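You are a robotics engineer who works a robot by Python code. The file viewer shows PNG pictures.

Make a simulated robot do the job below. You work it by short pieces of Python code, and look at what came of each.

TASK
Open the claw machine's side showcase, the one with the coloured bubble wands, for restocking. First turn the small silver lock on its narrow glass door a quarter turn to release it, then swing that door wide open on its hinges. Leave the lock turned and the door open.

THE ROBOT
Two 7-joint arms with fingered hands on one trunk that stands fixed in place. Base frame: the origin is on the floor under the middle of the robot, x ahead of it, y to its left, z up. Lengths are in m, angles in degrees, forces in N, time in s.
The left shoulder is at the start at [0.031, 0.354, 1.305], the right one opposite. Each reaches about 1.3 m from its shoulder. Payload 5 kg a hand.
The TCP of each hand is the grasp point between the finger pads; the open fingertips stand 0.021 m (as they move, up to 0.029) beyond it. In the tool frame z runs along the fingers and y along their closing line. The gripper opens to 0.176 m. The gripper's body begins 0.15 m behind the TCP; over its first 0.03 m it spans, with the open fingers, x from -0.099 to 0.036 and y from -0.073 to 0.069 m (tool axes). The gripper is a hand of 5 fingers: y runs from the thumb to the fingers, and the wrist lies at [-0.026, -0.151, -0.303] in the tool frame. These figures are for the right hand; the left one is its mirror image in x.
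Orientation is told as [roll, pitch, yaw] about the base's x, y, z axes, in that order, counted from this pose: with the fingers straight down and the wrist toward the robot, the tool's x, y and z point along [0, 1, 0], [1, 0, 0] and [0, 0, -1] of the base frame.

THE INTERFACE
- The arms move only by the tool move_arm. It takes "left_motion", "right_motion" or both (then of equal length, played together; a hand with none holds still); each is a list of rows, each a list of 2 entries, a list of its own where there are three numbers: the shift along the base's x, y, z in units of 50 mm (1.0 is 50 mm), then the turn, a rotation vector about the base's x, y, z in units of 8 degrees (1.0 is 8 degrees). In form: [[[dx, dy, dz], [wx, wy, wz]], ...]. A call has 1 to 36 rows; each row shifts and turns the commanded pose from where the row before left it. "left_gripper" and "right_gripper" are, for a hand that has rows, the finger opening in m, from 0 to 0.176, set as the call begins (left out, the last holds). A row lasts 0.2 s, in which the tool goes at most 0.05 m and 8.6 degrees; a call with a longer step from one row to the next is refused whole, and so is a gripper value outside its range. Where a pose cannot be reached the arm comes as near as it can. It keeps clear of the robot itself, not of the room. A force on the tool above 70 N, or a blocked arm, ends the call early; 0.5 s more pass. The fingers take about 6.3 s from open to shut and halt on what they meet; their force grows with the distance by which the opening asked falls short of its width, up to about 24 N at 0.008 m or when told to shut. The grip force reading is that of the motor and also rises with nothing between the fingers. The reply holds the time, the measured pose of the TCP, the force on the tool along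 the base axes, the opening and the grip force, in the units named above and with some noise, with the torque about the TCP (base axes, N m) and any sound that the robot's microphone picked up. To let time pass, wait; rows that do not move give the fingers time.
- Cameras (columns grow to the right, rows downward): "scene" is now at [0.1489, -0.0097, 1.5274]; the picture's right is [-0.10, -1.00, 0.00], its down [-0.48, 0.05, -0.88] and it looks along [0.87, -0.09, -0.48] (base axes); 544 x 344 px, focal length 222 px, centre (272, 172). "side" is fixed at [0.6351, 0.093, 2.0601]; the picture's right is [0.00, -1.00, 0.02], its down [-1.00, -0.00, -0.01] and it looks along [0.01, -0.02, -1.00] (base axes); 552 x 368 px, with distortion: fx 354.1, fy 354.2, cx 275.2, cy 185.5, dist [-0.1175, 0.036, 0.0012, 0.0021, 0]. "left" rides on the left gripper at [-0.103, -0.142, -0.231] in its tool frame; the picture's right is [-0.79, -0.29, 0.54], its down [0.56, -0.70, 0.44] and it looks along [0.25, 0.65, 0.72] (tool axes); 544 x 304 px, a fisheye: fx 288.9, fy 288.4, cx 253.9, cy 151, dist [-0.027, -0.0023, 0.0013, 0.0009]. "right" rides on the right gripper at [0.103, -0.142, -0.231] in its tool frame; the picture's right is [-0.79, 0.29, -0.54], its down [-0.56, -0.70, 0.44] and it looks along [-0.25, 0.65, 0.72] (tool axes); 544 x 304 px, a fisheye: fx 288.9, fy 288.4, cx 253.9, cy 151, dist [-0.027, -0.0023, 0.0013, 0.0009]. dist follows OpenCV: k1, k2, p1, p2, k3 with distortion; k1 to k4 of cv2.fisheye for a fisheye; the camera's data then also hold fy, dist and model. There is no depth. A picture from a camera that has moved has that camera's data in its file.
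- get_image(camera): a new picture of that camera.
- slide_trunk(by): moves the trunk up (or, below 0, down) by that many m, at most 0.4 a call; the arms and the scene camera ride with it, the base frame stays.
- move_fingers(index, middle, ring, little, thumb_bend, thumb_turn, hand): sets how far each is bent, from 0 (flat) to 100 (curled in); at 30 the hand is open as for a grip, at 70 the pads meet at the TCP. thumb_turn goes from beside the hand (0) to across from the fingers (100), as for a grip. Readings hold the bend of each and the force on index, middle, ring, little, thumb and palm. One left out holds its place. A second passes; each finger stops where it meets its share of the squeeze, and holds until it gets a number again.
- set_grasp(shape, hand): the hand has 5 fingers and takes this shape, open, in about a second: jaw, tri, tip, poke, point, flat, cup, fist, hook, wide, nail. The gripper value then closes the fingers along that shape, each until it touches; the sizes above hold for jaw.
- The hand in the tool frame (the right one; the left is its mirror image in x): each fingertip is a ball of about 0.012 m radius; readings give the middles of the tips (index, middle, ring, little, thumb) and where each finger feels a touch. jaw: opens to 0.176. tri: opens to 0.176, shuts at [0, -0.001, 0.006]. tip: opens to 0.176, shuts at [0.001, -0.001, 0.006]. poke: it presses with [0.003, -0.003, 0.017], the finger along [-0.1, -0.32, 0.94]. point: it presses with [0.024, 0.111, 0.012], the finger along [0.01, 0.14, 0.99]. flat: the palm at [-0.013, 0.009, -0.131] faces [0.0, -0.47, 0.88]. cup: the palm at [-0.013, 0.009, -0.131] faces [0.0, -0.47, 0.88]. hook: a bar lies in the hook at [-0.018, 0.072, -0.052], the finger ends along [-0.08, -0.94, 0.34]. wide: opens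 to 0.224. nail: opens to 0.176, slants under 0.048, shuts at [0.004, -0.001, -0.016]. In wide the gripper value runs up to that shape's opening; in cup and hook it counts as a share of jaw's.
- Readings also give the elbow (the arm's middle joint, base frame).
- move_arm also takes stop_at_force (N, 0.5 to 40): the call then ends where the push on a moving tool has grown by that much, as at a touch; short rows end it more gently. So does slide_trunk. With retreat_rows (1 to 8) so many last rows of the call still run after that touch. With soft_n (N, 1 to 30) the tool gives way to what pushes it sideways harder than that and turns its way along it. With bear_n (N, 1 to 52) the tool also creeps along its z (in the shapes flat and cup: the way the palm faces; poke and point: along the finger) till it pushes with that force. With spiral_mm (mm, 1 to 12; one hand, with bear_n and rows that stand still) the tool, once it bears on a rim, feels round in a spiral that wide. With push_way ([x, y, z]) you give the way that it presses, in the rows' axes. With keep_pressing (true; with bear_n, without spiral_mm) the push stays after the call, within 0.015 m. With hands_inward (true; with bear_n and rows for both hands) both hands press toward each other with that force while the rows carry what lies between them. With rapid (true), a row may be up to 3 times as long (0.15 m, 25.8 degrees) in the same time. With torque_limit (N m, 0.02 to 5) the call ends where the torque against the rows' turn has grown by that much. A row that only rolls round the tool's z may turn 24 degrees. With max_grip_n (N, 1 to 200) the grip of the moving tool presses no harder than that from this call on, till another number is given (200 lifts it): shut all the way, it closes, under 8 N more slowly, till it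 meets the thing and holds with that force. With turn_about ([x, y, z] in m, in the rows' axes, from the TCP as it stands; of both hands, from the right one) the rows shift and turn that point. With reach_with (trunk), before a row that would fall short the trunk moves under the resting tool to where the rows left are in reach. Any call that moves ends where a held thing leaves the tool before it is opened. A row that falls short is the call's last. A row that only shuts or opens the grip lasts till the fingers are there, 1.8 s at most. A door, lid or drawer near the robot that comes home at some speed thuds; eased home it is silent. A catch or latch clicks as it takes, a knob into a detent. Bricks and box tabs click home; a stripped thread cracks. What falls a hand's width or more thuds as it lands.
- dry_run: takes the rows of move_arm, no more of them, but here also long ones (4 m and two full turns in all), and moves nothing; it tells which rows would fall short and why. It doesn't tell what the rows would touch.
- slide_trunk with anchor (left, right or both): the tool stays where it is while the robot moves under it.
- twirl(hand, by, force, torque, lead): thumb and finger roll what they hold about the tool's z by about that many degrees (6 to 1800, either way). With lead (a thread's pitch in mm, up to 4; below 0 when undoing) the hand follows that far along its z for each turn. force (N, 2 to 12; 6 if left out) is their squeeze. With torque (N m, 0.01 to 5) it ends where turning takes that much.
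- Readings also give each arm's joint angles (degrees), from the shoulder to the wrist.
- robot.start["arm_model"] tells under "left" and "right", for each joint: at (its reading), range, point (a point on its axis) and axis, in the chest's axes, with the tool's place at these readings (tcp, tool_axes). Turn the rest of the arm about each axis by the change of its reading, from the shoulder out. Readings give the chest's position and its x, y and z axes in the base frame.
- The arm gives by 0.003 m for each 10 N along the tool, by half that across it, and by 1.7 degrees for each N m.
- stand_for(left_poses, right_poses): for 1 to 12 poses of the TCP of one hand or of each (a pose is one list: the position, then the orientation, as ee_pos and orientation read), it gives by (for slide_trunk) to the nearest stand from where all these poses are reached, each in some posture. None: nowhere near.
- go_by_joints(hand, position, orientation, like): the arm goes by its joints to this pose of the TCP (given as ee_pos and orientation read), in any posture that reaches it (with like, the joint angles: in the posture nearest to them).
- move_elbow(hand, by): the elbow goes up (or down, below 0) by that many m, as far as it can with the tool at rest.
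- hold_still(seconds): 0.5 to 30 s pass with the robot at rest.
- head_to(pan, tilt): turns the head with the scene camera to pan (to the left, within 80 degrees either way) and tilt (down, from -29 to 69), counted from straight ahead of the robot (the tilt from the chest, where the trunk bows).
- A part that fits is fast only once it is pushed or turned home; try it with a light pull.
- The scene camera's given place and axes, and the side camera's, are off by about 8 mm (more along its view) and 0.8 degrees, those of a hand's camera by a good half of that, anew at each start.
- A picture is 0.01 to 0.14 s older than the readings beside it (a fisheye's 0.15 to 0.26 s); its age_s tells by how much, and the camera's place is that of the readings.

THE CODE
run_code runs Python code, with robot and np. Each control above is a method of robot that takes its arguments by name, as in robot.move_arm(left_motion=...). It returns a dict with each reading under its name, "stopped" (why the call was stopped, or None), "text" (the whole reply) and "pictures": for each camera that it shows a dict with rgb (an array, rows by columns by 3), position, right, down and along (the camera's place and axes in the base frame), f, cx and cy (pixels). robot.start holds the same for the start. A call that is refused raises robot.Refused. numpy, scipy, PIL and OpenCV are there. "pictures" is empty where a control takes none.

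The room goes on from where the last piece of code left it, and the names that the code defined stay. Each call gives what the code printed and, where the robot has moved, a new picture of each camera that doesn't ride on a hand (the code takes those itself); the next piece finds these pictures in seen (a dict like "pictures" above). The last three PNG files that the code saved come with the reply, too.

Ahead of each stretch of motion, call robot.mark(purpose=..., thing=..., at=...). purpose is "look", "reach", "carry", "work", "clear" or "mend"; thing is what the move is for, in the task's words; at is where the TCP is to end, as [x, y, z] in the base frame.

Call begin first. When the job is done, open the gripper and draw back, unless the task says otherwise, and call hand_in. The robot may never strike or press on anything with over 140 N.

Request:
begin()

```text
The code runs in /workdir/runs/start0.
time_s: 0.0
left_ee_pos: [0.7454, 0.3403, 1.3668]
left_orientation: [0.2, 0.1, 0.2]
left_ft_force: [-0.9, -0.4, 0.1]
left_ft_torque: [-0.01, -0.01, -0.01]
left_opening: 0.1756
left_grasp_force: 0.1
left_shape: jaw
left_bend: [30.0, 30.0, 30.0, 30.0, 30.0, 97.0]
left_finger forces: [0.0, 0.0, 0.1, 0.0, 0.1, 0.0]
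left_fingertips: [[-0.0105, 0.1003, 0.0059], [0.0185, 0.1002, 0.0067], [0.0484, 0.1007, -0.0001], [0.0748, 0.0978, -0.0322], [0.001, -0.1013, 0.0041]]
left_joint angles: [92.5, 38.3, -41.2, 103.0, 64.2, -116.5, 45.9]
left_elbow: [0.4367, 0.6452, 1.3341]
right_ee_pos: [0.6258, -0.2205, 1.3348]
right_orientation: [-0.1, 0.0, 0.0]
right_ft_force: [0.0, 0.5, 0.2]
right_ft_torque: [-0.03, 0.01, -0.01]
right_opening: 0.1754
right_grasp_force: 0.1
right_shape: jaw
right_bend: [30.0, 30.0, 30.0, 30.0, 30.0, 97.0]
right_finger forces: [0.0, 0.1, 0.0, 0.1, 0.0, 0.0]
right_fingertips: [[0.0112, 0.0999, 0.0063], [-0.0186, 0.0999, 0.0069], [-0.0477, 0.1006, -0.0007], [-0.0754, 0.0979, -0.032], [0.0003, -0.1009, 0.0041]]
right_joint angles: [103.4, 38.4, -56.6, 119.1, -101.6, 113.5, -107.9]
right_elbow: [0.4327, -0.6399, 1.4031]
trunk travel left (down, up): [-0.464, 0.337]
chest position: [0.0281, 0.0, 1.3059]
chest axes: [[0.9984, -0.0001, -0.0562], [0.0001, 1.0, -0.0001], [0.0562, 0.0, 0.9984]]
head pan, tilt: [-5.6, 28.1]
at 0 s; pictures: scene, side
```

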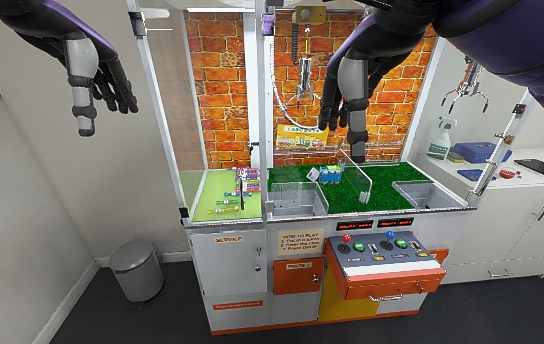

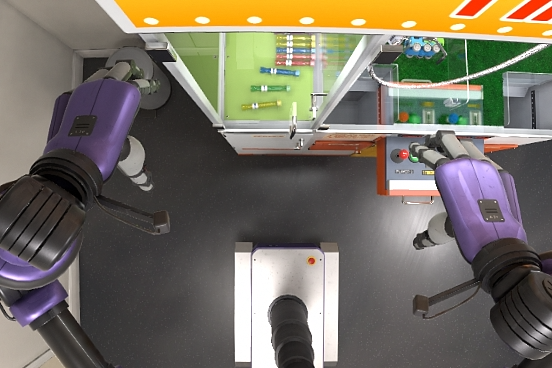

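```python
from PIL import Image
import cv2, json
print(robot.start.keys())
P0=robot.start['pictures']
for k,v in P0.items():
    print(k,{a:(b if a!='rgb' else b.shape) for a,b in v.items()})
print(robot.start['arm_model'])
def crop(p,box,s,name):
    im=Image.fromarray(p['rgb']).crop(box)
    im=im.resize((im.width*s,im.height*s),Image.BICUBIC); im.save(name)
crop(P0['scene'],(120,0,330,260),4,'a.png')
crop(P0['side'],(130,20,400,170),5,'b.png')
```

```text
dict_keys(['stopped', 'text', 'time_s', 'left_ee_pos', 'left_orientation', 'left_ft_force', 'left_ft_torque', 'left_opening', 'left_grasp_force', 'left_shape', 'left_bend', 'left_finger forces', 'left_fingertips', 'left_joint angles', 'left_elbow', 'right_ee_pos', 'right_orientation', 'right_ft_force', 'right_ft_torque', 'right_opening', 'right_grasp_force', 'right_shape', 'right_bend', 'right_finger forces', 'right_fingertips', 'right_joint angles', 'right_elbow', 'trunk travel left (down, up)', 'chest position', 'chest axes', 'head pan, tilt', 'pictures', 'arm_model'])
scene {'position': array([ 0.1489, -0.0097,  1.5274]), 'right': array([-0.0973, -0.9953,  0.0015]), 'down': array([-0.4817,  0.0458, -0.8752]), 'along': array([ 0.8709, -0.0859, -0.4838]), 'f': 221.6, 'cx': 272.0, 'cy': 172.0, 'age_s': 0.037, 'rgb': (344, 544, 3)}
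right {'position': array([ 0.4846, -0.1142,  1.5661]), 'right': array([ 0.2859, -0.7905,  0.5417]), 'down': array([-0.7027, -0.5573, -0.4424]), 'along': array([ 0.6516, -0.2543, -0.7147]), 'f': 288.9, 'cx': 253.9, 'cy': 151.0, 'fy': 288.4, 'dist': array([-0.027 , -0.0023,  0.0013,  0.0009]), 'model': 'fisheye', 'age_s': 0.229, 'rgb': (304, 544, 3)}
left {'position': array([0.6029, 0.2366, 1.5982]), 'right': array([-0.2865, -0.7901, -0.5418]), 'down': array([-0.7027,  0.5578, -0.4418]), 'along': array([ 0.6512,  0.2541, -0.7151]), 'f': 288.9, 'cx': 253.9, 'cy': 151.0, 'fy': 288.4, 'dist': array([-0.027 , -0.0023,  0.0013,  0.0009]), 'model': 'fisheye', 'age_s': 0.181, 'rgb': (304, 544, 3)}
side {'position': array([0.6351, 0.093 , 2.0601]), 'right': array([ 0.    , -0.9997,  0.0241]), 'down': array([-9.999e-01, -3.000e-04, -1.150e-02]), 'along': array([ 0.0115, -0.024 , -0.9996]), 'f': 354.1, 'cx': 275.2, 'cy': 185.5, 'fy': 354.2, 'dist': array([-0.1175,  0.036 ,  0.0012,  0.0021,  0.    ]), 'model': 'radial', 'age_s': 0.045, 'rgb': (368, 552, 3)}
{'left': {'at': [92.53, 38.3, -41.24, 103.05, 64.15, -116.5, 45.91], 'range': [[-66.0, 170.0], [-23.0, 147.0], [-147.0, 147.0], [2.0, 144.0], [-164.0, 164.0], [-115.0, 115.0], [-172.0, 172.0]], 'point': [[0.0011, 0.2683, -0.0002], [0.0011, 0.3541, -0.0002], [0.1184, 0.4469, 0.0067], [0.4055, 0.6445, 0.0512], [0.4628, 0.5674, 0.169], [0.5184, 0.3656, 0.4022], [0.5545, 0.3657, 0.3607]], 'axis': [[0.0, -1.0, -0.0001], [-0.0586, -0.0001, 0.9983], [-0.7834, -0.6198, -0.046], [0.5039, -0.59, -0.6308], [-0.1776, 0.644, -0.7442], [-0.5411, -0.6955, -0.4728], [-0.6564, -0.0022, 0.7544]], 'slides': [False, False, False, False, False, False, False], 'tcp': [0.69, 0.3401, 0.1108], 'tool_axes': [[-0.0011, 1.0, 0.0019], [0.9975, 0.001, 0.0702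], [0.0702, 0.0019, -0.9975]]}, 'right': {'at': [103.4, 38.36, -56.56, 119.11, -101.58, 113.53, -107.85], 'range': [[-66.0, 170.0], [-23.0, 147.0], [-147.0, 147.0], [2.0, 144.0], [-164.0, 164.0], [-115.0, 115.0], [-172.0, 172.0]], 'point': [[0.0011, -0.2684, -0.0003], [0.0011, -0.3542, -0.0003], [0.1149, -0.4471, 0.0286], [0.394, -0.64, 0.1202], [0.4176, -0.5194, 0.2097], [0.4021, -0.2457, 0.3614], [0.4382, -0.2458, 0.3199]], 'axis': [[0.0, -1.0, -0.0001], [0.2458, 0.0001, -0.9693], [0.76, -0.6206, 0.1927], [-0.5366, -0.4322, 0.7247], [-0.0495, 0.8735, 0.4843], [-0.7175, 0.3062, -0.6257], [0.6568, -0.0018, -0.754]], 'slides': [False, False, False, False, False, False, False], 'tcp': [0.5739, -0.22, 0.0701], 'tool_axes': [[0.0009, 1.0, -0.0016], [0.9975, -0.0008, 0.0708], [0.0708, -0.0016, -0.9975]]}}
at 0 s; pictures: a.png, b.png
```

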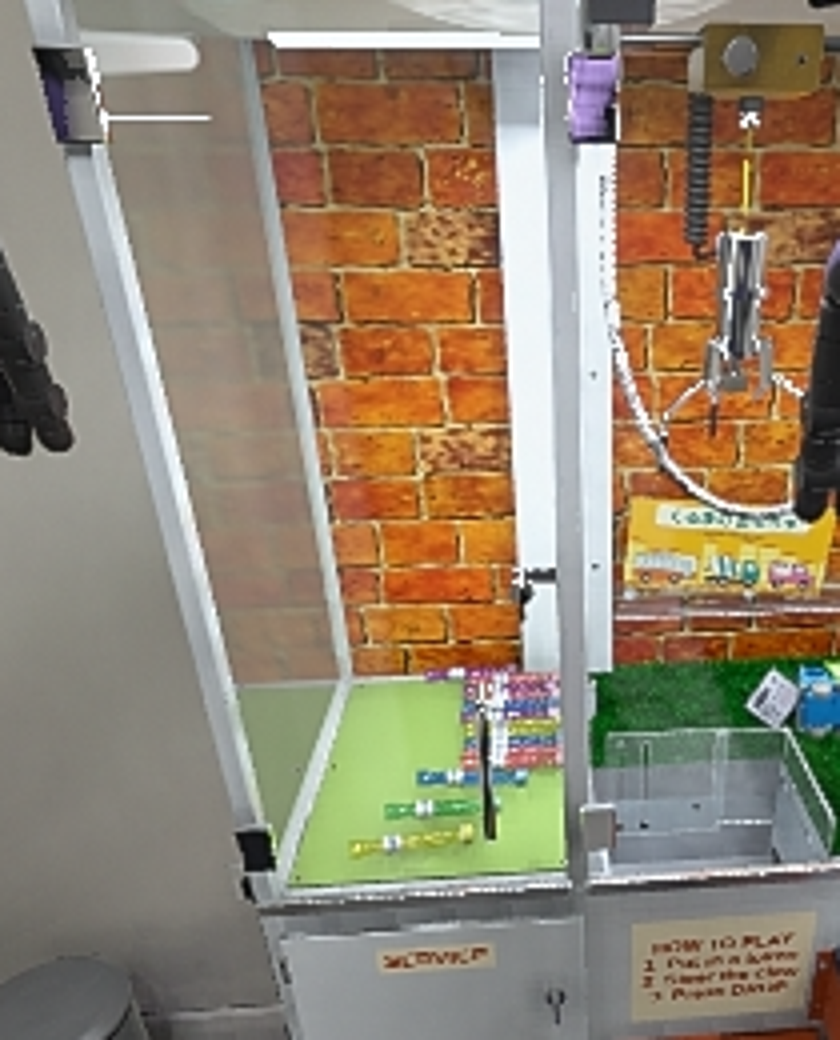

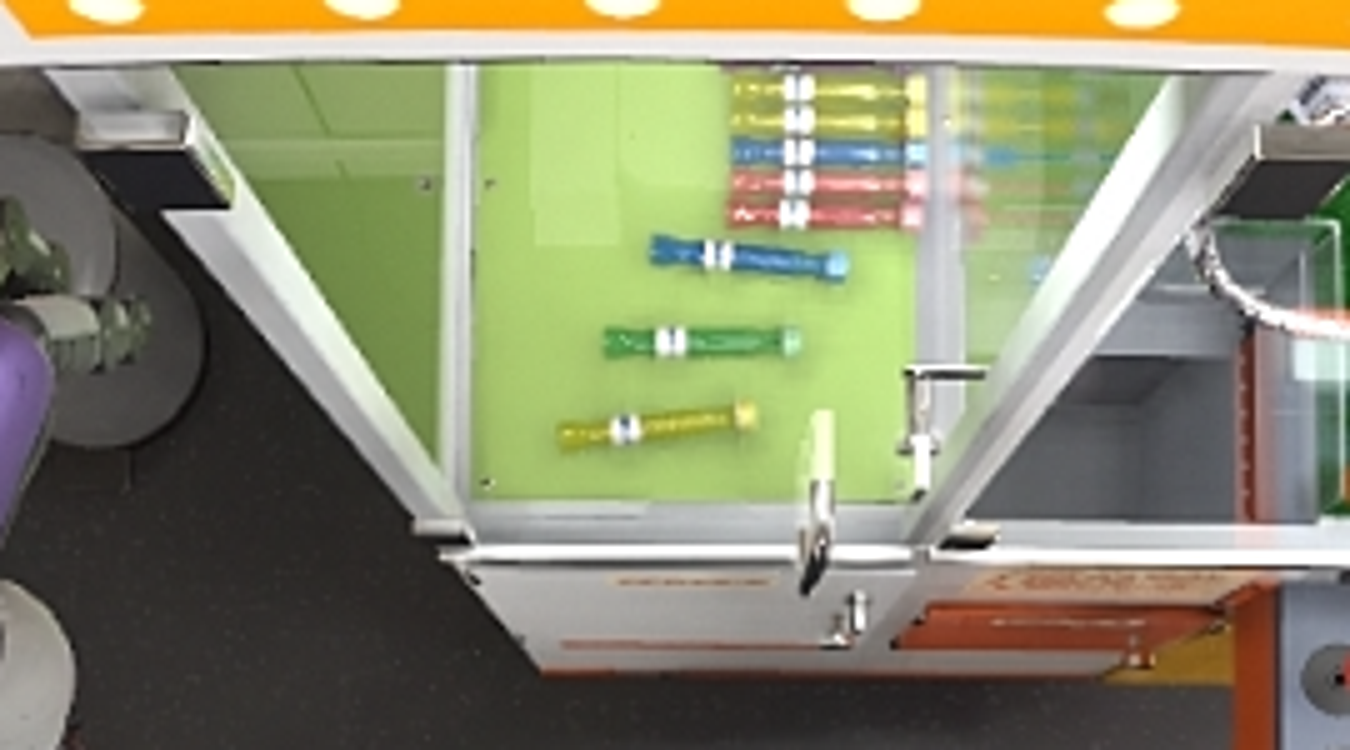

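```python
def crop(p,box,s,name=None):
    im=Image.fromarray(p['rgb']).crop(box)
    im=im.resize((im.width*s,im.height*s),Image.BICUBIC)
    if name: im.save(name)
    return im
def cat(ims,name):
    W=sum(i.width for i in ims);H=max(i.height for i in ims)
    o=Image.new('RGB',(W,H));x=0
    for i in ims: o.paste(i,(x,0));x+=i.width
    o.save(name)
cat([crop(P0['scene'],(230,130,280,220),12),crop(P0['side'],(280,80,340,150),14)],'a.png')
crop(P0['left'],(0,0,544,304),2,'b.png')
crop(P0['right'],(0,0,544,304),2,'c.png')
```

```text
at 0 s; pictures: a.png, b.png, c.png
```

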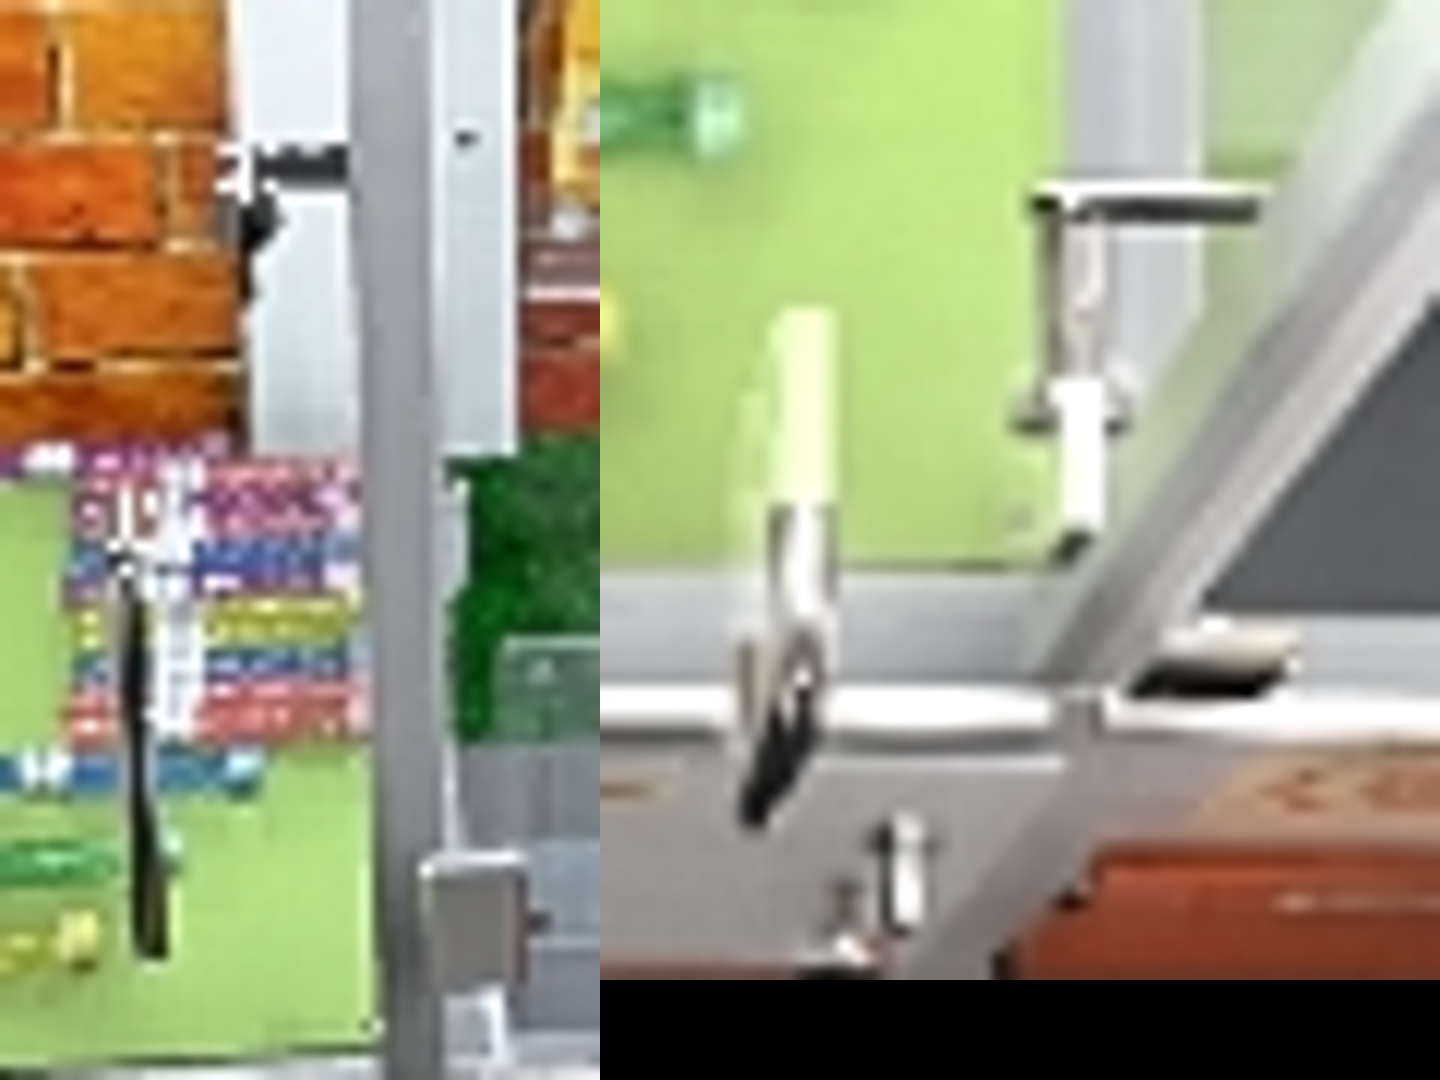

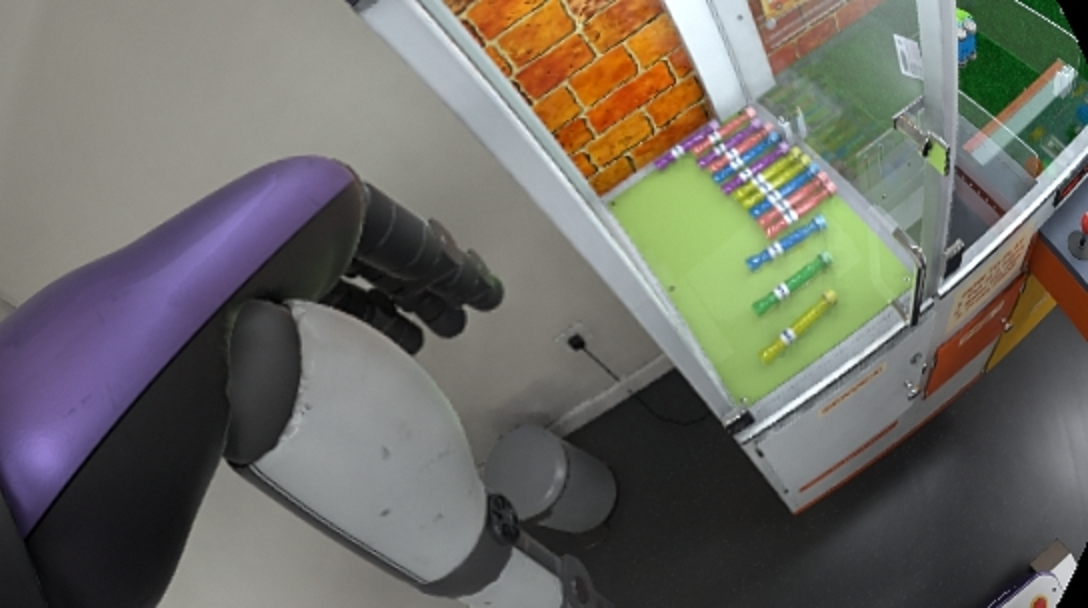

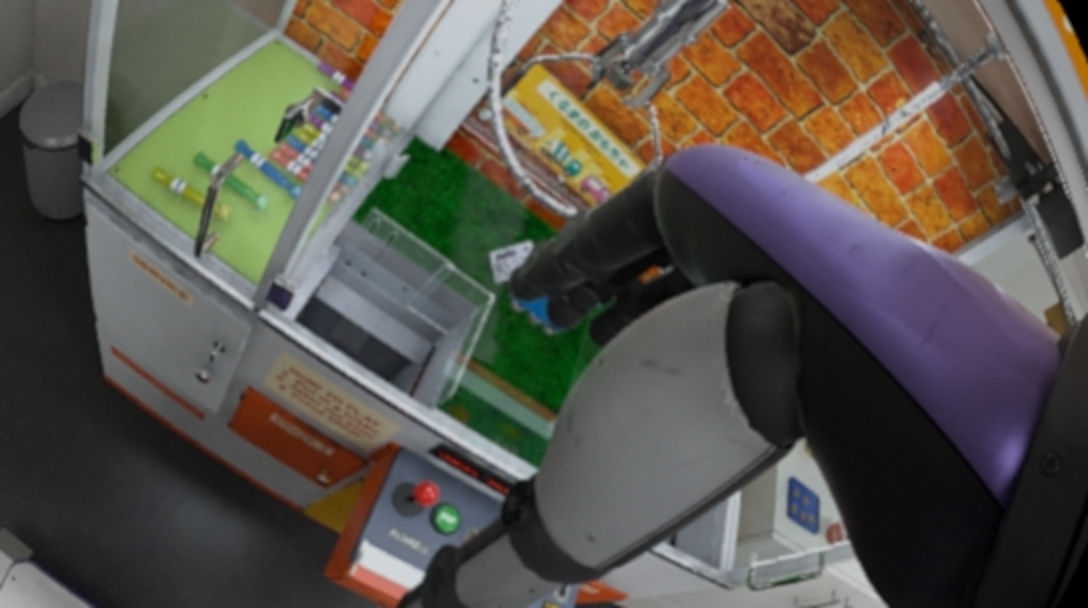

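```python
def grid(p,box,s,step=10):
    from PIL import ImageDraw
    im=crop(p,box,s); d=ImageDraw.Draw(im)
    for x in range((box[0]//step+1)*step,box[2],step):
        X=(x-box[0]+0.5)*s; d.line([(X,0),(X,8)],fill=(255,0,0)); d.text((X+2,8),str(x),fill=(255,0,0))
        for y in range((box[1]//step+1)*step,box[3],step):
            Y=(y-box[1]+0.5)*s; d.ellipse([X-1,Y-1,X+1,Y+1],fill=(255,0,0))
    for y in range((box[1]//step+1)*step,box[3],step):
        Y=(y-box[1]+0.5)*s; d.line([(0,Y),(8,Y)],fill=(255,0,0)); d.text((10,Y-4),str(y),fill=(255,0,0))
    return im
def avg(cam,n=6):
    ps=[robot.get_image(camera=cam)['pictures'][cam] for i in range(n)]
    p=dict(ps[-1]); p['rgb']=np.mean([q['rgb'].astype(float) for q in ps],0).round().astype(np.uint8)
    return p
A={c:avg(c) for c in ['scene','side','left','right']}
cat([grid(A['left'],(430,40,500,175),8),grid(A['right'],(85,30,190,140),8)],'a.png')
cat([grid(A['scene'],(230,130,280,220),12),grid(A['side'],(280,80,340,150),14)],'b.png')
```

```text
at 0 s; pictures: a.png, b.png
```

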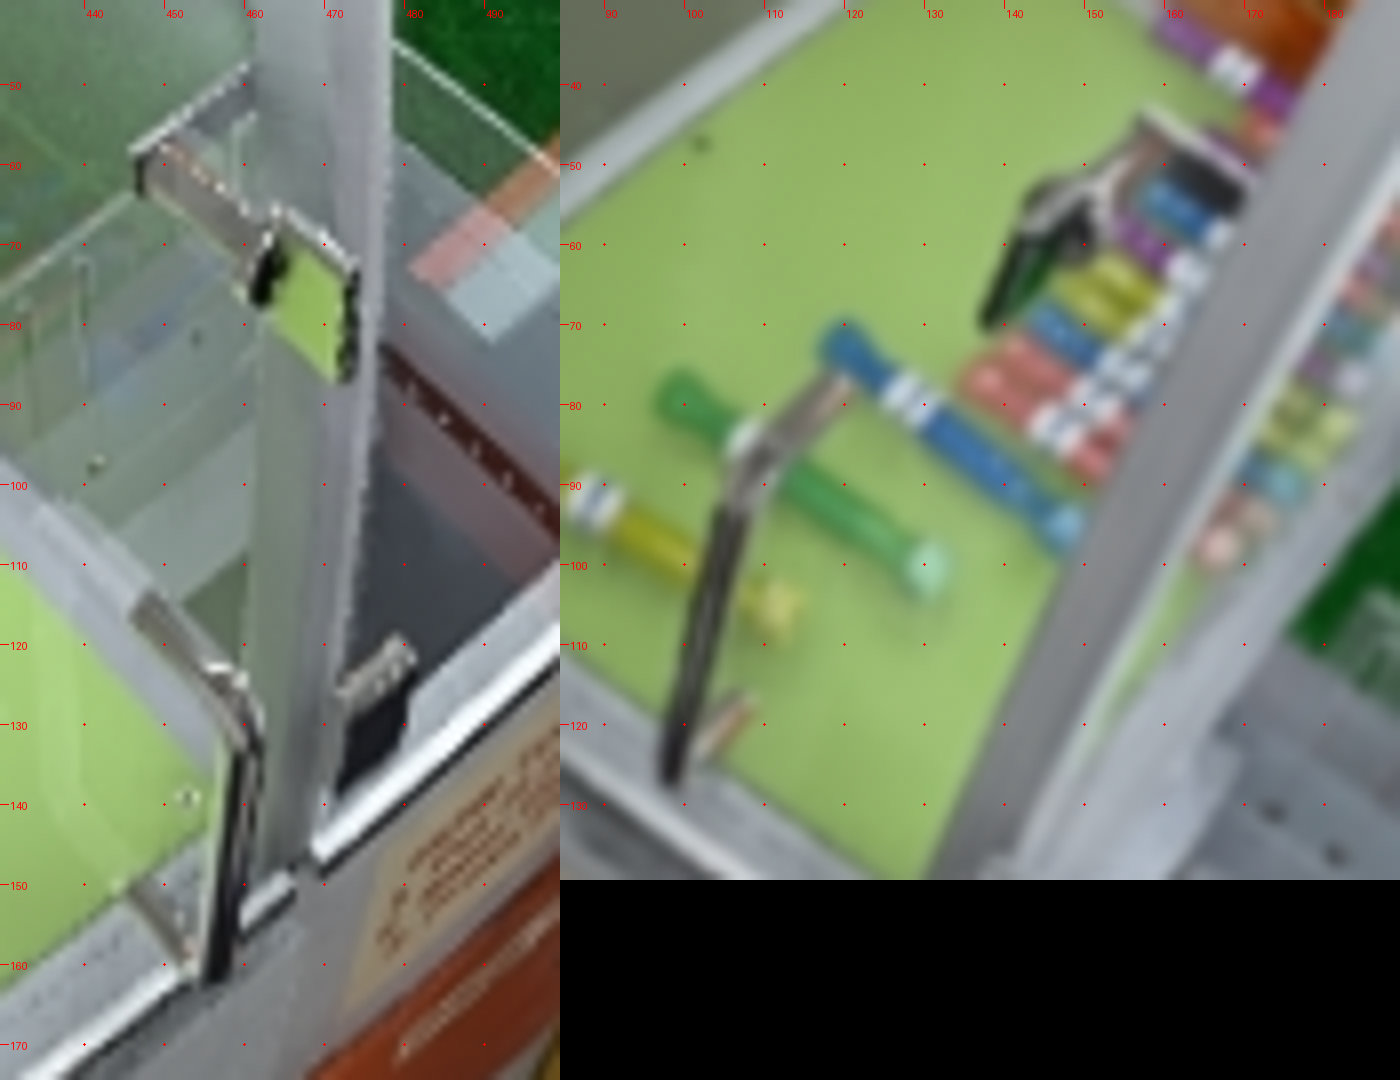

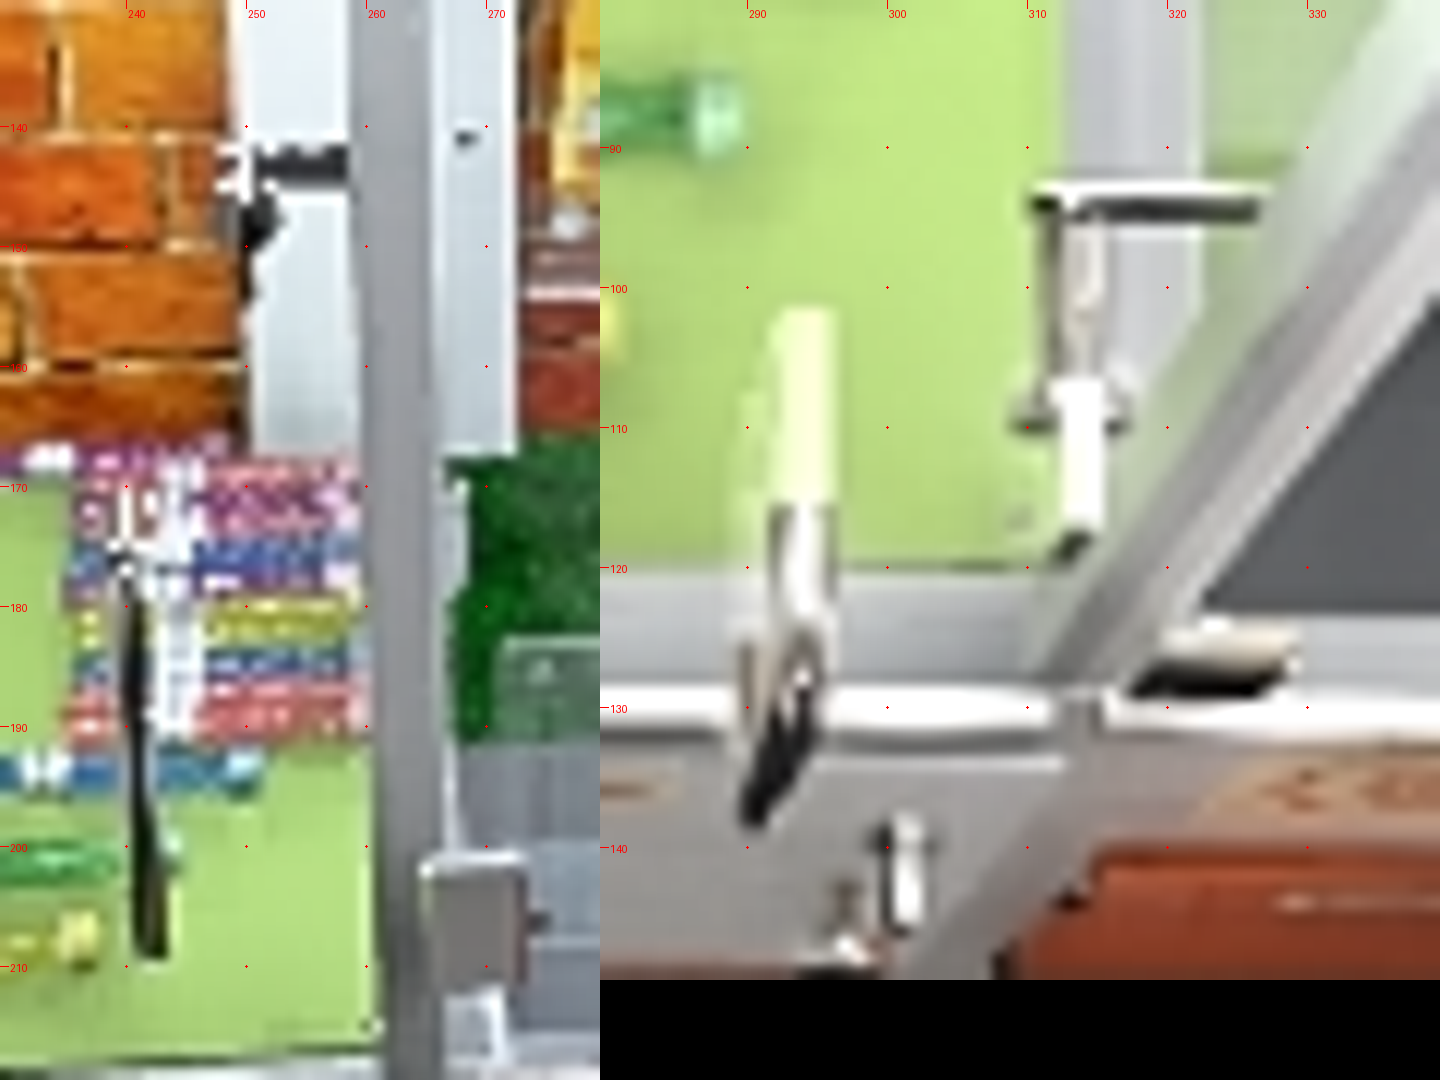

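```python
cat([grid(A['left'],(350,90,440,230),7),grid(A['right'],(25,55,160,170),7)],'a.png')
cat([grid(A['scene'],(170,180,275,240),7),grid(A['side'],(200,55,315,140),7)],'b.png')
cat([grid(A['scene'],(120,0,170,50),10),grid(A['side'],(135,30,190,75),10),grid(A['left'],(160,0,210,30),8)],'c.png')
```

```text
at 0 s; pictures: a.png, b.png, c.png
```

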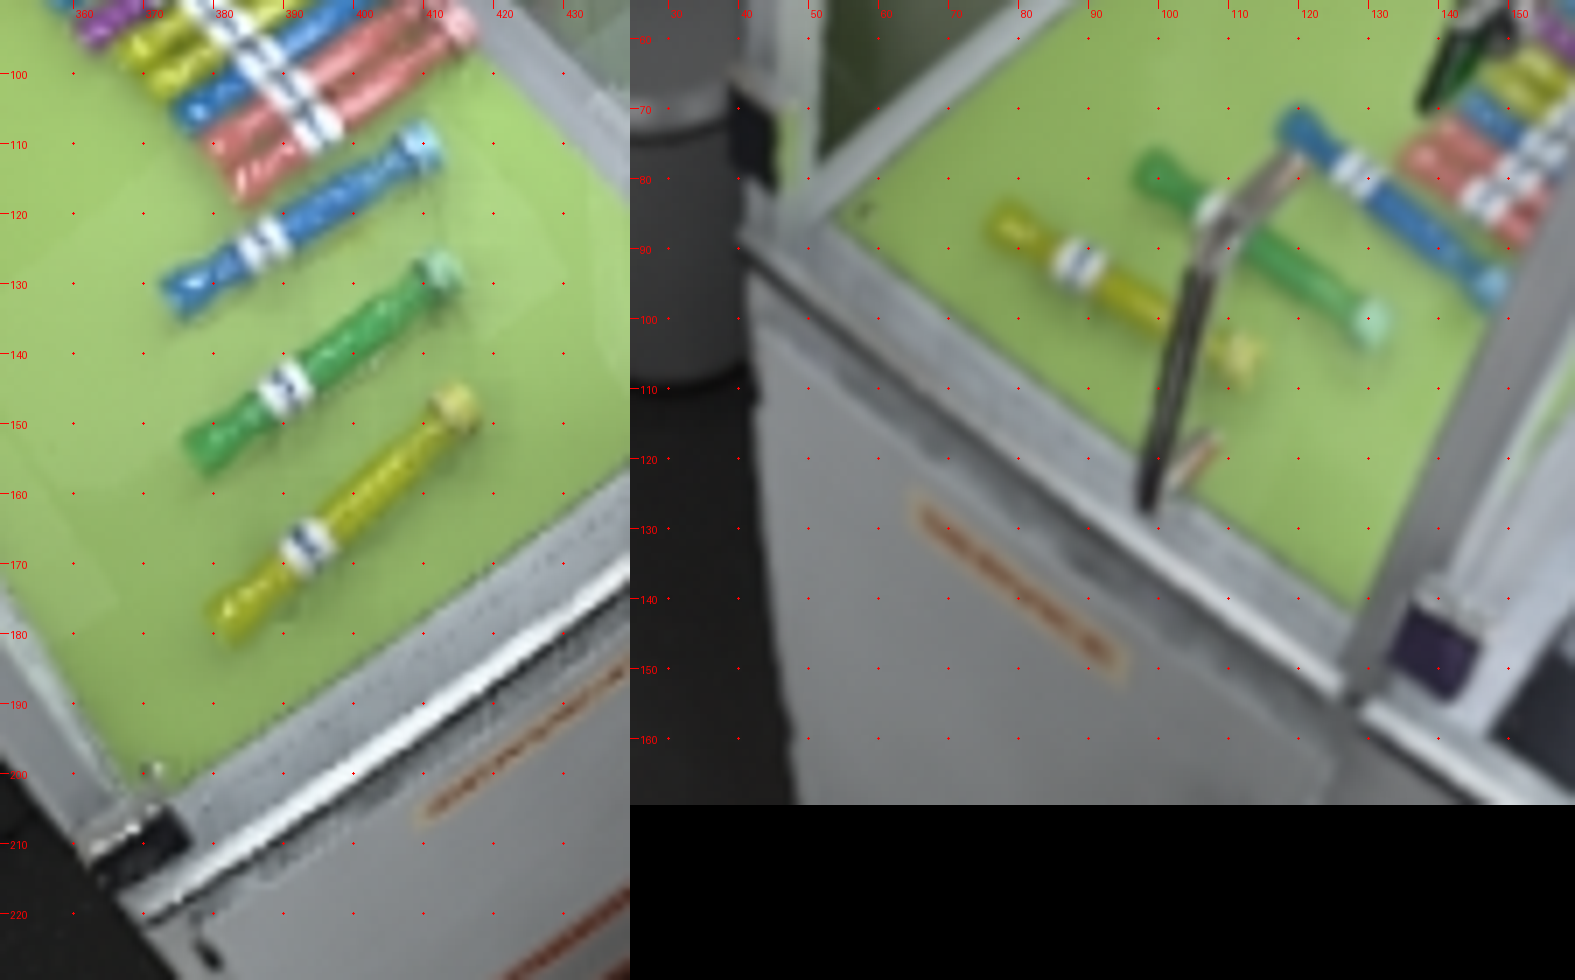

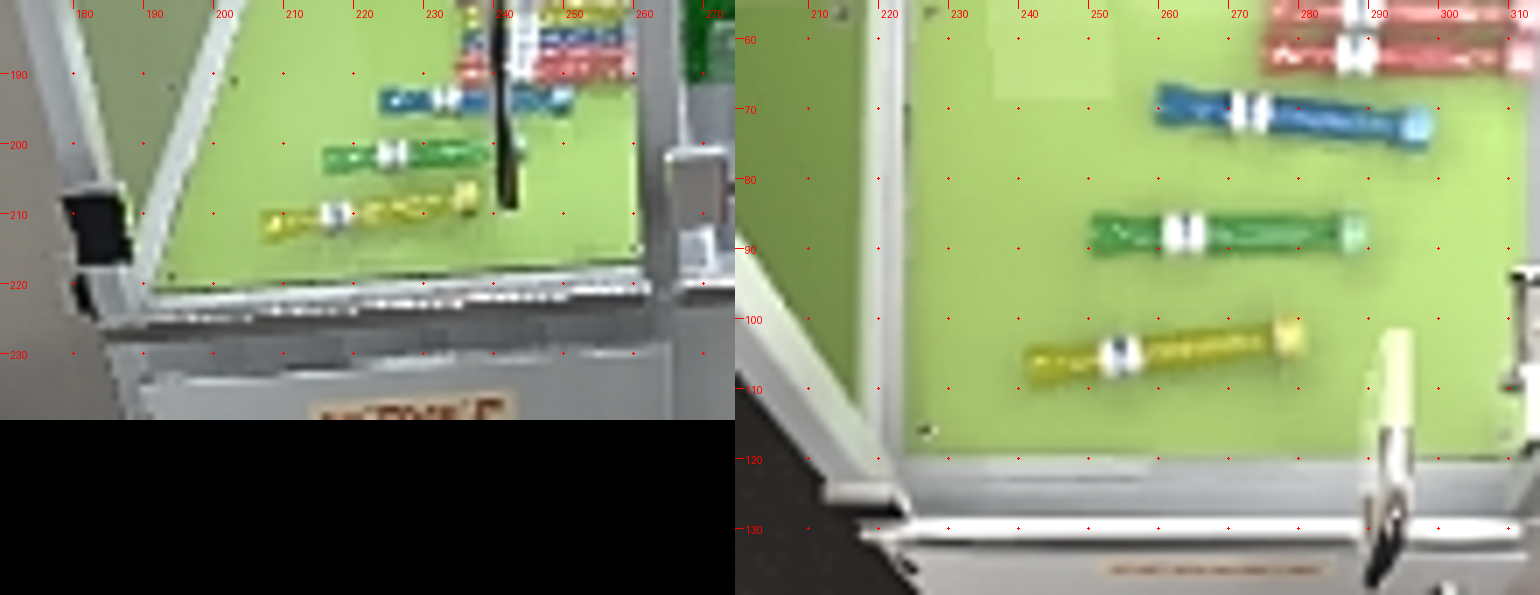

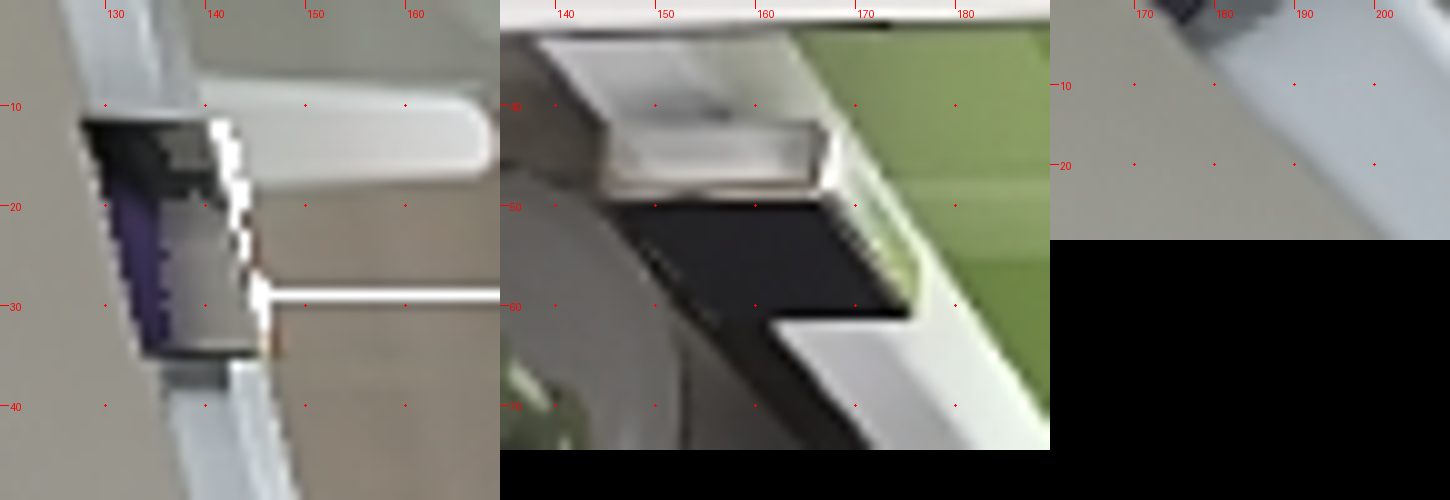

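```python
from scipy.spatial.transform import Rotation as Rot, Slerp
from scipy.optimize import least_squares
np.set_printoptions(precision=4,suppress=True,linewidth=150)
def proj(p,X,d=None):
    R=np.array([p['right'],p['down'],p['along']],float); c=np.array(p['position'],float)
    X=np.atleast_2d(X)
    q=(X-c)@R.T
    if d is not None:
        q=Rot.from_rotvec(d[3:]).inv().apply(q-d[:3])
    x=q[:,0]/q[:,2];y=q[:,1]/q[:,2]
    m=p.get('model')
    if m=='fisheye':
        k=p['dist'];r=np.hypot(q[:,0],q[:,1]);t=np.arctan2(r,q[:,2]);td=t*(1+k[0]*t**2+k[1]*t**4+k[2]*t**6+k[3]*t**8)
        x=q[:,0]/r*td;y=q[:,1]/r*td
    elif m=='radial':
        k1,k2,p1,p2,k3=p['dist'];r2=x*x+y*y;f=1+k1*r2+k2*r2**2+k3*r2**3
        x,y=x*f+2*p1*x*y+p2*(r2+2*x*x),y*f+p1*(r2+2*y*y)+2*p2*x*y
    return np.c_[p['f']*x+p['cx']-0.5,p.get('fy',p['f'])*y+p['cy']-0.5]
obs={
'ylabel':dict(left=(393.5,167.3),right=(88.7,92.3),scene=(217.6,210.2),side=(254.6,105.3)),
'glabel':dict(left=(390.3,145),scene=(225.5,201.5),side=(263.7,87.7)),
'blabel':dict(left=(387.2,124),right=(128.2,79.5),scene=(233.2,193.7),side=(273.1,70.4)),
'ycap':dict(left=(414.7,147.3),right=(111.7,105.2),scene=(236,207.6),side=(278.7,102.6)),
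'gcap':dict(left=(412.7,128),right=(130.3,100.2),side=(287.8,87.8)),
'bcap':dict(left=(409.8,110),right=(147.5,95.2),scene=(249.8,193.8),side=(296.9,72.6)),
'screwL':dict(left=(371,199.5),right=(58,84.5),scene=(194,219),side=(227,116)),
'screwR':dict(left=(452.7,139),scene=(260.3,215),side=(309.5,116.5)),
'wingTop':dict(left=(473.7,73.5),right=(142,58),side=(314,117.2)),
'wingBot':dict(left=(472.5,87),right=(138,70.5),side=(312.5,119.5),scene=(250,154.5)),
'wingRootTop':dict(left=(464,65.5),right=(151.5,51.5),side=(314,107)),
'camL':dict(left=(446,58.5),right=(157,43.5),side=(310.5,93),scene=(248,141.5)),
'hTopRoot':dict(left=(447.5,115),right=(119.5,77),side=(294,102),scene=(240,170)),
'hBotRoot':dict(left=(445.5,150),right=(107.5,117),side=(290,125.5)),
'hBarTop':dict(left=(459.5,132),right=(106,93),side=(293.5,129),scene=(240.3,179)),
'hBarBot':dict(left=(456,161),right=(98.5,126.5),side=(290.3,137.5),scene=(242,208.5)),
'hingeTopTR':dict(side=(166.5,49.5),scene=(140.5,11.5)),
'hingeTopTL':dict(side=(144.5,49.5),scene=(127.5,11.5)),
'hingeTopBR':dict(side=(175.5,61.3),scene=(145,35)),
'hingeBotTR':dict(side=(222,126),scene=(186.5,207.2),left=(373.7,204.7),right=(44.5,71)),
'hingeBotTL':dict(side=(212,126),scene=(178.5,207.5),left=(362.5,213),right=(38.5,66.5)),
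'hingeBotBR':dict(side=(224,128.3),scene=(188.3,217.3),left=(377,210),right=(45.5,82.5)),
'postBotL':dict(side=(311,128.5),scene=(261.5,221),right=(125.5,153)),
'h2TR':dict(side=(328.5,127.5),scene=(273,201.5),left=(481,122.5),right=(146,147)),
}
cams=['scene','side','left','right']; names=list(obs)
sig={'scene':(0.008,0.8),'side':(0.008,0.8),'left':(0.0045,0.45),'right':(0.0045,0.45)}
def res(v):
    r=[]
    D={c:v[6*i:6*i+6] for i,c in enumerate(cams)}
    for c in cams: r+=list(D[c][:3]/(sig[c][0]*0.7))+list(D[c][3:]/np.radians(sig[c][1]*0.7))
    for j,n in enumerate(names):
        X=v[24+3*j:27+3*j]
        for c,uv in obs[n].items(): r+=list((proj(A[c],X,D[c])[0]-uv)/0.6)
    return np.array(r)
v0=np.r_[np.zeros(24),np.tile([0.85,0.1,1.0],len(names))]
s=least_squares(res,v0,loss='soft_l1')
D={c:s.x[6*i:6*i+6] for i,c in enumerate(cams)}
for c in cams: print(c,D[c][:3],np.degrees(D[c][3:]))
PT={}
for j,n in enumerate(names):
    X=s.x[24+3*j:27+3*j];PT[n]=X
    print(n,X,{c:np.round(proj(A[c],X,D[c])[0]-uv,1).tolist() for c,uv in obs[n].items()})
```

```text
scene [0.0009 0.0144 0.0008] [-0.0413 -0.1445  0.3151]
side [-0.0029  0.0048  0.0018] [ 0.0765 -0.5766 -0.5798]
left [-0.0014 -0.0055 -0.001 ] [-0.1791  0.1881  0.0422]
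right [-0.0004  0.      0.0003] [-0.1214  0.2305 -0.0973]
ylabel [0.9035 0.1476 0.9181] {'left': [-0.0, 0.2], 'right': [0.1, 0.0], 'scene': [-0.1, -0.2], 'side': [0.1, -0.1]}
glabel [0.9621 0.119  0.9175] {'left': [-0.0, 0.1], 'scene': [0.0, -0.1], 'side': [0.1, -0.0]}
blabel [1.0201 0.0891 0.9181] {'left': [-0.0, 0.1], 'right': [0.2, 0.1], 'scene': [-0.2, -0.1], 'side': [0.0, 0.1]}
ycap [0.9133 0.0705 0.9192] {'left': [0.1, 0.2], 'right': [0.2, 0.2], 'scene': [-0.0, -0.4], 'side': [-0.2, -0.1]}
gcap [0.9621 0.0406 0.9205] {'left': [0.0, 0.0], 'right': [-0.0, -0.0], 'side': [-0.0, -0.0]}
bcap [1.0138 0.0115 0.9179] {'left': [-0.1, 0.1], 'right': [0.4, 0.3], 'scene': [-0.3, -0.4], 'side': [-0.1, 0.1]}
screwL [0.8703 0.2397 0.9062] {'left': [0.2, -0.1], 'right': [-0.1, 0.1], 'scene': [0.1, -0.1], 'side': [-0.3, -0.1]}
screwR [ 0.8726 -0.0324  0.9024] {'left': [0.1, 0.2], 'scene': [0.2, -0.2], 'side': [-0.1, -0.2]}
wingTop [ 0.7983 -0.0042  1.2485] {'left': [0.2, 0.3], 'right': [0.4, -0.2], 'side': [-0.2, -0.0]}
wingBot [ 0.7998 -0.0043  1.2161] {'left': [0.0, -0.4], 'right': [-0.5, 0.3], 'side': [-0.3, -0.2], 'scene': [0.3, -0.1]}
wingRootTop [ 0.8223 -0.0055  1.2468] {'left': [-0.3, -0.4], 'right': [-0.6, 0.2], 'side': [0.3, 0.1]}
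camL [0.8579 0.0019 1.2379] {'left': [0.0, 0.3], 'right': [0.2, -0.2], 'side': [0.3, 0.0], 'scene': [-0.1, 0.1]}
hTopRoot [0.825  0.0348 1.1449] {'left': [-0.4, -1.0], 'right': [-0.0, 0.0], 'side': [-0.0, 12.8], 'scene': [-0.1, 0.6]}
hBotRoot [0.8249 0.0363 1.0024] {'left': [0.2, 0.1], 'right': [-0.4, -0.0], 'side': [0.2, -0.7]}
hBarTop [0.7884 0.035  1.131 ] {'left': [-0.0, -0.1], 'right': [0.6, -0.2], 'side': [-0.1, 0.7], 'scene': [-0.4, 0.4]}
hBarBot [0.7871 0.0357 1.0097] {'left': [0.1, 0.1], 'right': [-0.4, 0.1], 'side': [0.2, -0.5], 'scene': [0.2, -0.1]}
hingeTopTR [0.8182 0.2378 1.5937] {'side': [0.0, -0.0], 'scene': [-0.0, 0.0]}
hingeTopTL [0.8188 0.2682 1.5935] {'side': [0.2, -0.1], 'scene': [-0.3, 0.0]}
hingeTopBR [0.8189 0.2386 1.546 ] {'side': [-0.4, 0.1], 'scene': [0.8, -0.1]}
hingeBotTR [0.8178 0.2403 1.008 ] {'side': [0.0, 0.2], 'scene': [-0.3, -0.1], 'left': [-0.0, 0.1], 'right': [0.6, 0.0]}
hingeBotTL [0.819  0.2697 1.0028] {'side': [0.5, 0.1], 'scene': [-0.2, 1.1], 'left': [-0.0, -0.5], 'right': [-0.5, -0.3]}
hingeBotBR [0.8195 0.2407 0.9608] {'side': [-0.1, 0.0], 'scene': [0.3, -0.5], 'left': [-0.2, 0.0], 'right': [-0.1, 0.4]}
postBotL [ 0.8312 -0.0372  0.9028] {'side': [-0.2, 0.3], 'scene': [0.8, 0.3], 'right': [0.1, -0.5]}
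h2TR [ 0.8191 -0.0788  1.0054] {'side': [0.1, -0.3], 'scene': [-0.3, 0.5], 'left': [0.5, 0.1], 'right': [0.0, -0.3]}
at 0 s; pictures: none, as the robot has not moved
```

```python
R0=np.array([[0,1,0],[1,0,0],[0,0,-1]],float).T
def Rof(o): return Rot.from_euler('xyz',o,degrees=True).as_matrix()@R0
def oof(R): return Rot.from_matrix(R@R0.T).as_euler('xyz',degrees=True)
def rx(a): return Rot.from_euler('x',a,degrees=True).as_matrix()
def ry(a): return Rot.from_euler('y',a,degrees=True).as_matrix()
def rz(a): return Rot.from_euler('z',a,degrees=True).as_matrix()
Rf=ry(-90)@R0
def rows_of(poses):
    rows=[]
    for (p0,Ra),(p1,Rb) in zip(poses[:-1],poses[1:]):
        rows.append([((np.array(p1)-p0)/0.05).tolist(),(np.degrees(Rot.from_matrix(Rb@Ra.T).as_rotvec())/8).tolist()])
    return rows
st=robot.start
pL=np.array(st['left_ee_pos']);RL=Rof(st['left_orientation'])
LK=np.array([0.802,-0.0045,1.232])
for a0 in (90,-90):
  for da in (100,-100):
    Rg=rx(a0)@Rf
    mid=Slerp([0,1],Rot.from_matrix([RL,Rg]))(0.5).as_matrix()
    poses=[(pL,RL),(np.array([0.66,0.2,1.3]),mid),(LK-[0.06,0,0],Rg),(LK,Rg)]+[(LK,rx(a0+da*k/5)@Rf) for k in range(1,6)]
    r=robot.dry_run(left_motion=rows_of(poses))
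    print(a0,da,r['text'],'\n')
print(r.keys())
```

```text
90 100 every row is in reach
left fingertips at the last pose, as now bent (base frame): [[0.805, 0.024, 1.136], [0.806, -0.005, 1.131], [0.799, -0.034, 1.125], [0.767, -0.061, 1.123], [0.804, -0.022, 1.332]] 

90 -100 every row is in reach
left fingertips at the last pose, as now bent (base frame): [[0.805, 0.002, 1.333], [0.806, 0.032, 1.328], [0.799, 0.06, 1.324], [0.767, 0.086, 1.316], [0.804, -0.022, 1.133]] 

-90 100 left hand would fall short: row 2, 3, 4, 5, 6, 7, 8 (row 2: joint 6, 7 at its end (1 is at the shoulder); short by 0.163 m and 43.0 degrees; another posture of the arm reaches the last pose; with reach_with the robot looks for a place from which the rows are in reach)
left fingertips at the last pose, as now bent (base frame): [[0.805, -0.033, 1.329], [0.806, -0.003, 1.334], [0.799, 0.025, 1.34], [0.767, 0.052, 1.342], [0.804, 0.013, 1.133]] 

-90 -100 left hand would fall short: row 2, 3, 4, 5, 6, 7, 8 (row 2: joint 6, 7 at its end (1 is at the shoulder); short by 0.163 m and 43.0 degrees; another posture of the arm reaches the last pose; with reach_with the robot looks for a place from which the rows are in reach)
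left fingertips at the last pose, as now bent (base frame): [[0.805, -0.011, 1.132], [0.806, -0.04, 1.137], [0.799, -0.069, 1.141], [0.767, -0.095, 1.149], [0.804, 0.013, 1.332]] 

dict_keys(['stopped', 'text', 'left hand would fall short', 'left fingertips at the last pose, as now bent (base frame)', 'pictures'])
at 0 s; pictures: scene, side
```

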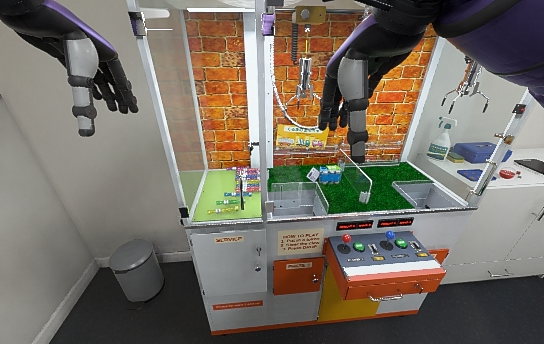

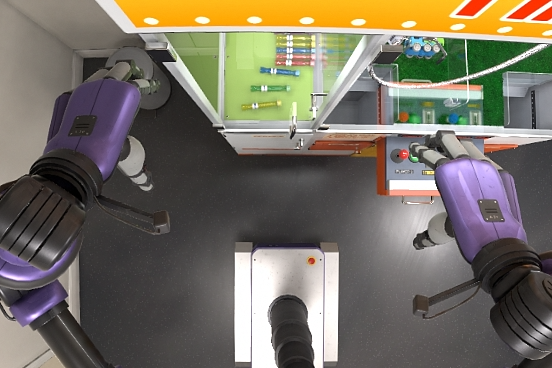

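```python
def ease(n): 
    t=np.arange(n+1)/n
    return t*t*(3-2*t)
def bez(P,s):
    P=[np.array(p,float) for p in P]
    while len(P)>1: P=[(1-s)*a+s*b for a,b in zip(P[:-1],P[1:])]
    return P[0]
def path(P,Ra,Rb,n):
    sl=Slerp([0,1],Rot.from_matrix([Ra,Rb]))
    return [(bez(P,s),sl(min(1,s)).as_matrix()) for s in ease(n)]
Rg=rx(90)@Rf
pre=np.array([0.745,-0.0055,1.228])
pp=path([pL,[0.65,0.33,1.35],[0.66,0.0,1.228],pre],RL,Rg,26)
box=np.array([[x,y,z] for x in np.linspace(-0.042,0.101,5) for y in np.linspace(-0.116,0.127,6) for z in np.linspace(-0.226,0.029,6)])
def clear(p,R):
    W=p+box@R.T
    dx=np.maximum(0.818-W[:,0],0);dy=np.maximum(W[:,1]-0.272,0)
    return np.hypot(dx,dy).min()
print([round(clear(*q),3) for q in pp])
rows=rows_of(pp)
print(np.max([np.linalg.norm(r[0]) for r in rows]),np.max([np.linalg.norm(r[1]) for r in rows]))
print(robot.dry_run(left_motion=rows)['text'])
H=np.array([0.823,0.262,0]);B=np.array([0.789,0.0353,1.065])
for a1 in (0,180):
  for yaw0,k in ((15,1),(15,0.8),(0,0.7)):
    poses=pp[::5]+[(LK,Rg),(LK,rx(a1)@Rf),(LK-[0.05,0,0],rx(a1)@Rf),(B-[0.05,0,0],rz(yaw0)@Rg),(B,rz(yaw0)@Rg)]
    n0=len(poses)-1
    poses+=[(H+rz(-t)@(B-H),rz(yaw0-k*t)@Rg) for t in range(10,121,10)]
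    print(a1,yaw0,k,n0,robot.dry_run(left_motion=rows_of(poses))['text'].split('\n')[0])
```

```text
[np.float64(0.026), np.float64(0.024), np.float64(0.018), np.float64(0.008), np.float64(0.0), np.float64(0.0), np.float64(0.0), np.float64(0.0), np.float64(0.0), np.float64(0.0), np.float64(0.0), np.float64(0.0), np.float64(0.0), np.float64(0.003), np.float64(0.009), np.float64(0.015), np.float64(0.021), np.float64(0.026), np.float64(0.031), np.float64(0.035), np.float64(0.038), np.float64(0.04), np.float64(0.042), np.float64(0.043), np.float64(0.044), np.float64(0.044), np.float64(0.044)]
0.6241467648009023 0.8640962979432845
every row is in reach
left fingertips at the last pose, as now bent (base frame): [[0.748, -0.105, 1.217], [0.749, -0.105, 1.247], [0.742, -0.106, 1.276], [0.71, -0.103, 1.303], [0.747, 0.096, 1.229]]
0 15 1 10 left hand would fall short: row 21, 22 (row 21: joint 6 at its end (1 is at the shoulder); short by 0.006 m and 2.0 degrees; no clear posture reaches the last pose from here; it does with the tool turned by [0.0, 0.0, 30.0] degrees about the base axes; with reach_with the robot looks for a place from which the rows are in reach)
0 15 0.8 10 every row is in reach
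0 0 0.7 10 every row is in reach
180 15 1 10 left hand would fall short: row 19, 20, 21, 22 (row 19: joint 3, 5 at its end (1 is at the shoulder); short by 0.006 m and 1.0 degrees; no clear posture reaches the last pose from here; it does with the tool turned by [0.0, 0.0, 30.0] degrees about the base axes; with reach_with the robot looks for a place from which the rows are in reach)
180 15 0.8 10 left hand would fall short: row 20, 21, 22 (row 20: joint 3, 5 at its end (1 is at the shoulder); short by 0.021 m and 4.0 degrees; another posture of the arm reaches the last pose; with reach_with the robot looks for a place from which the rows are in reach)
180 0 0.7 10 left hand would fall short: row 20, 21, 22 (row 20: joint 3, 5 at its end (1 is at the shoulder); short by 0.021 m and 4.0 degrees; another posture of the arm reaches the last pose; with reach_with the robot looks for a place from which the rows are in reach)
at 0 s; pictures: scene, side
```

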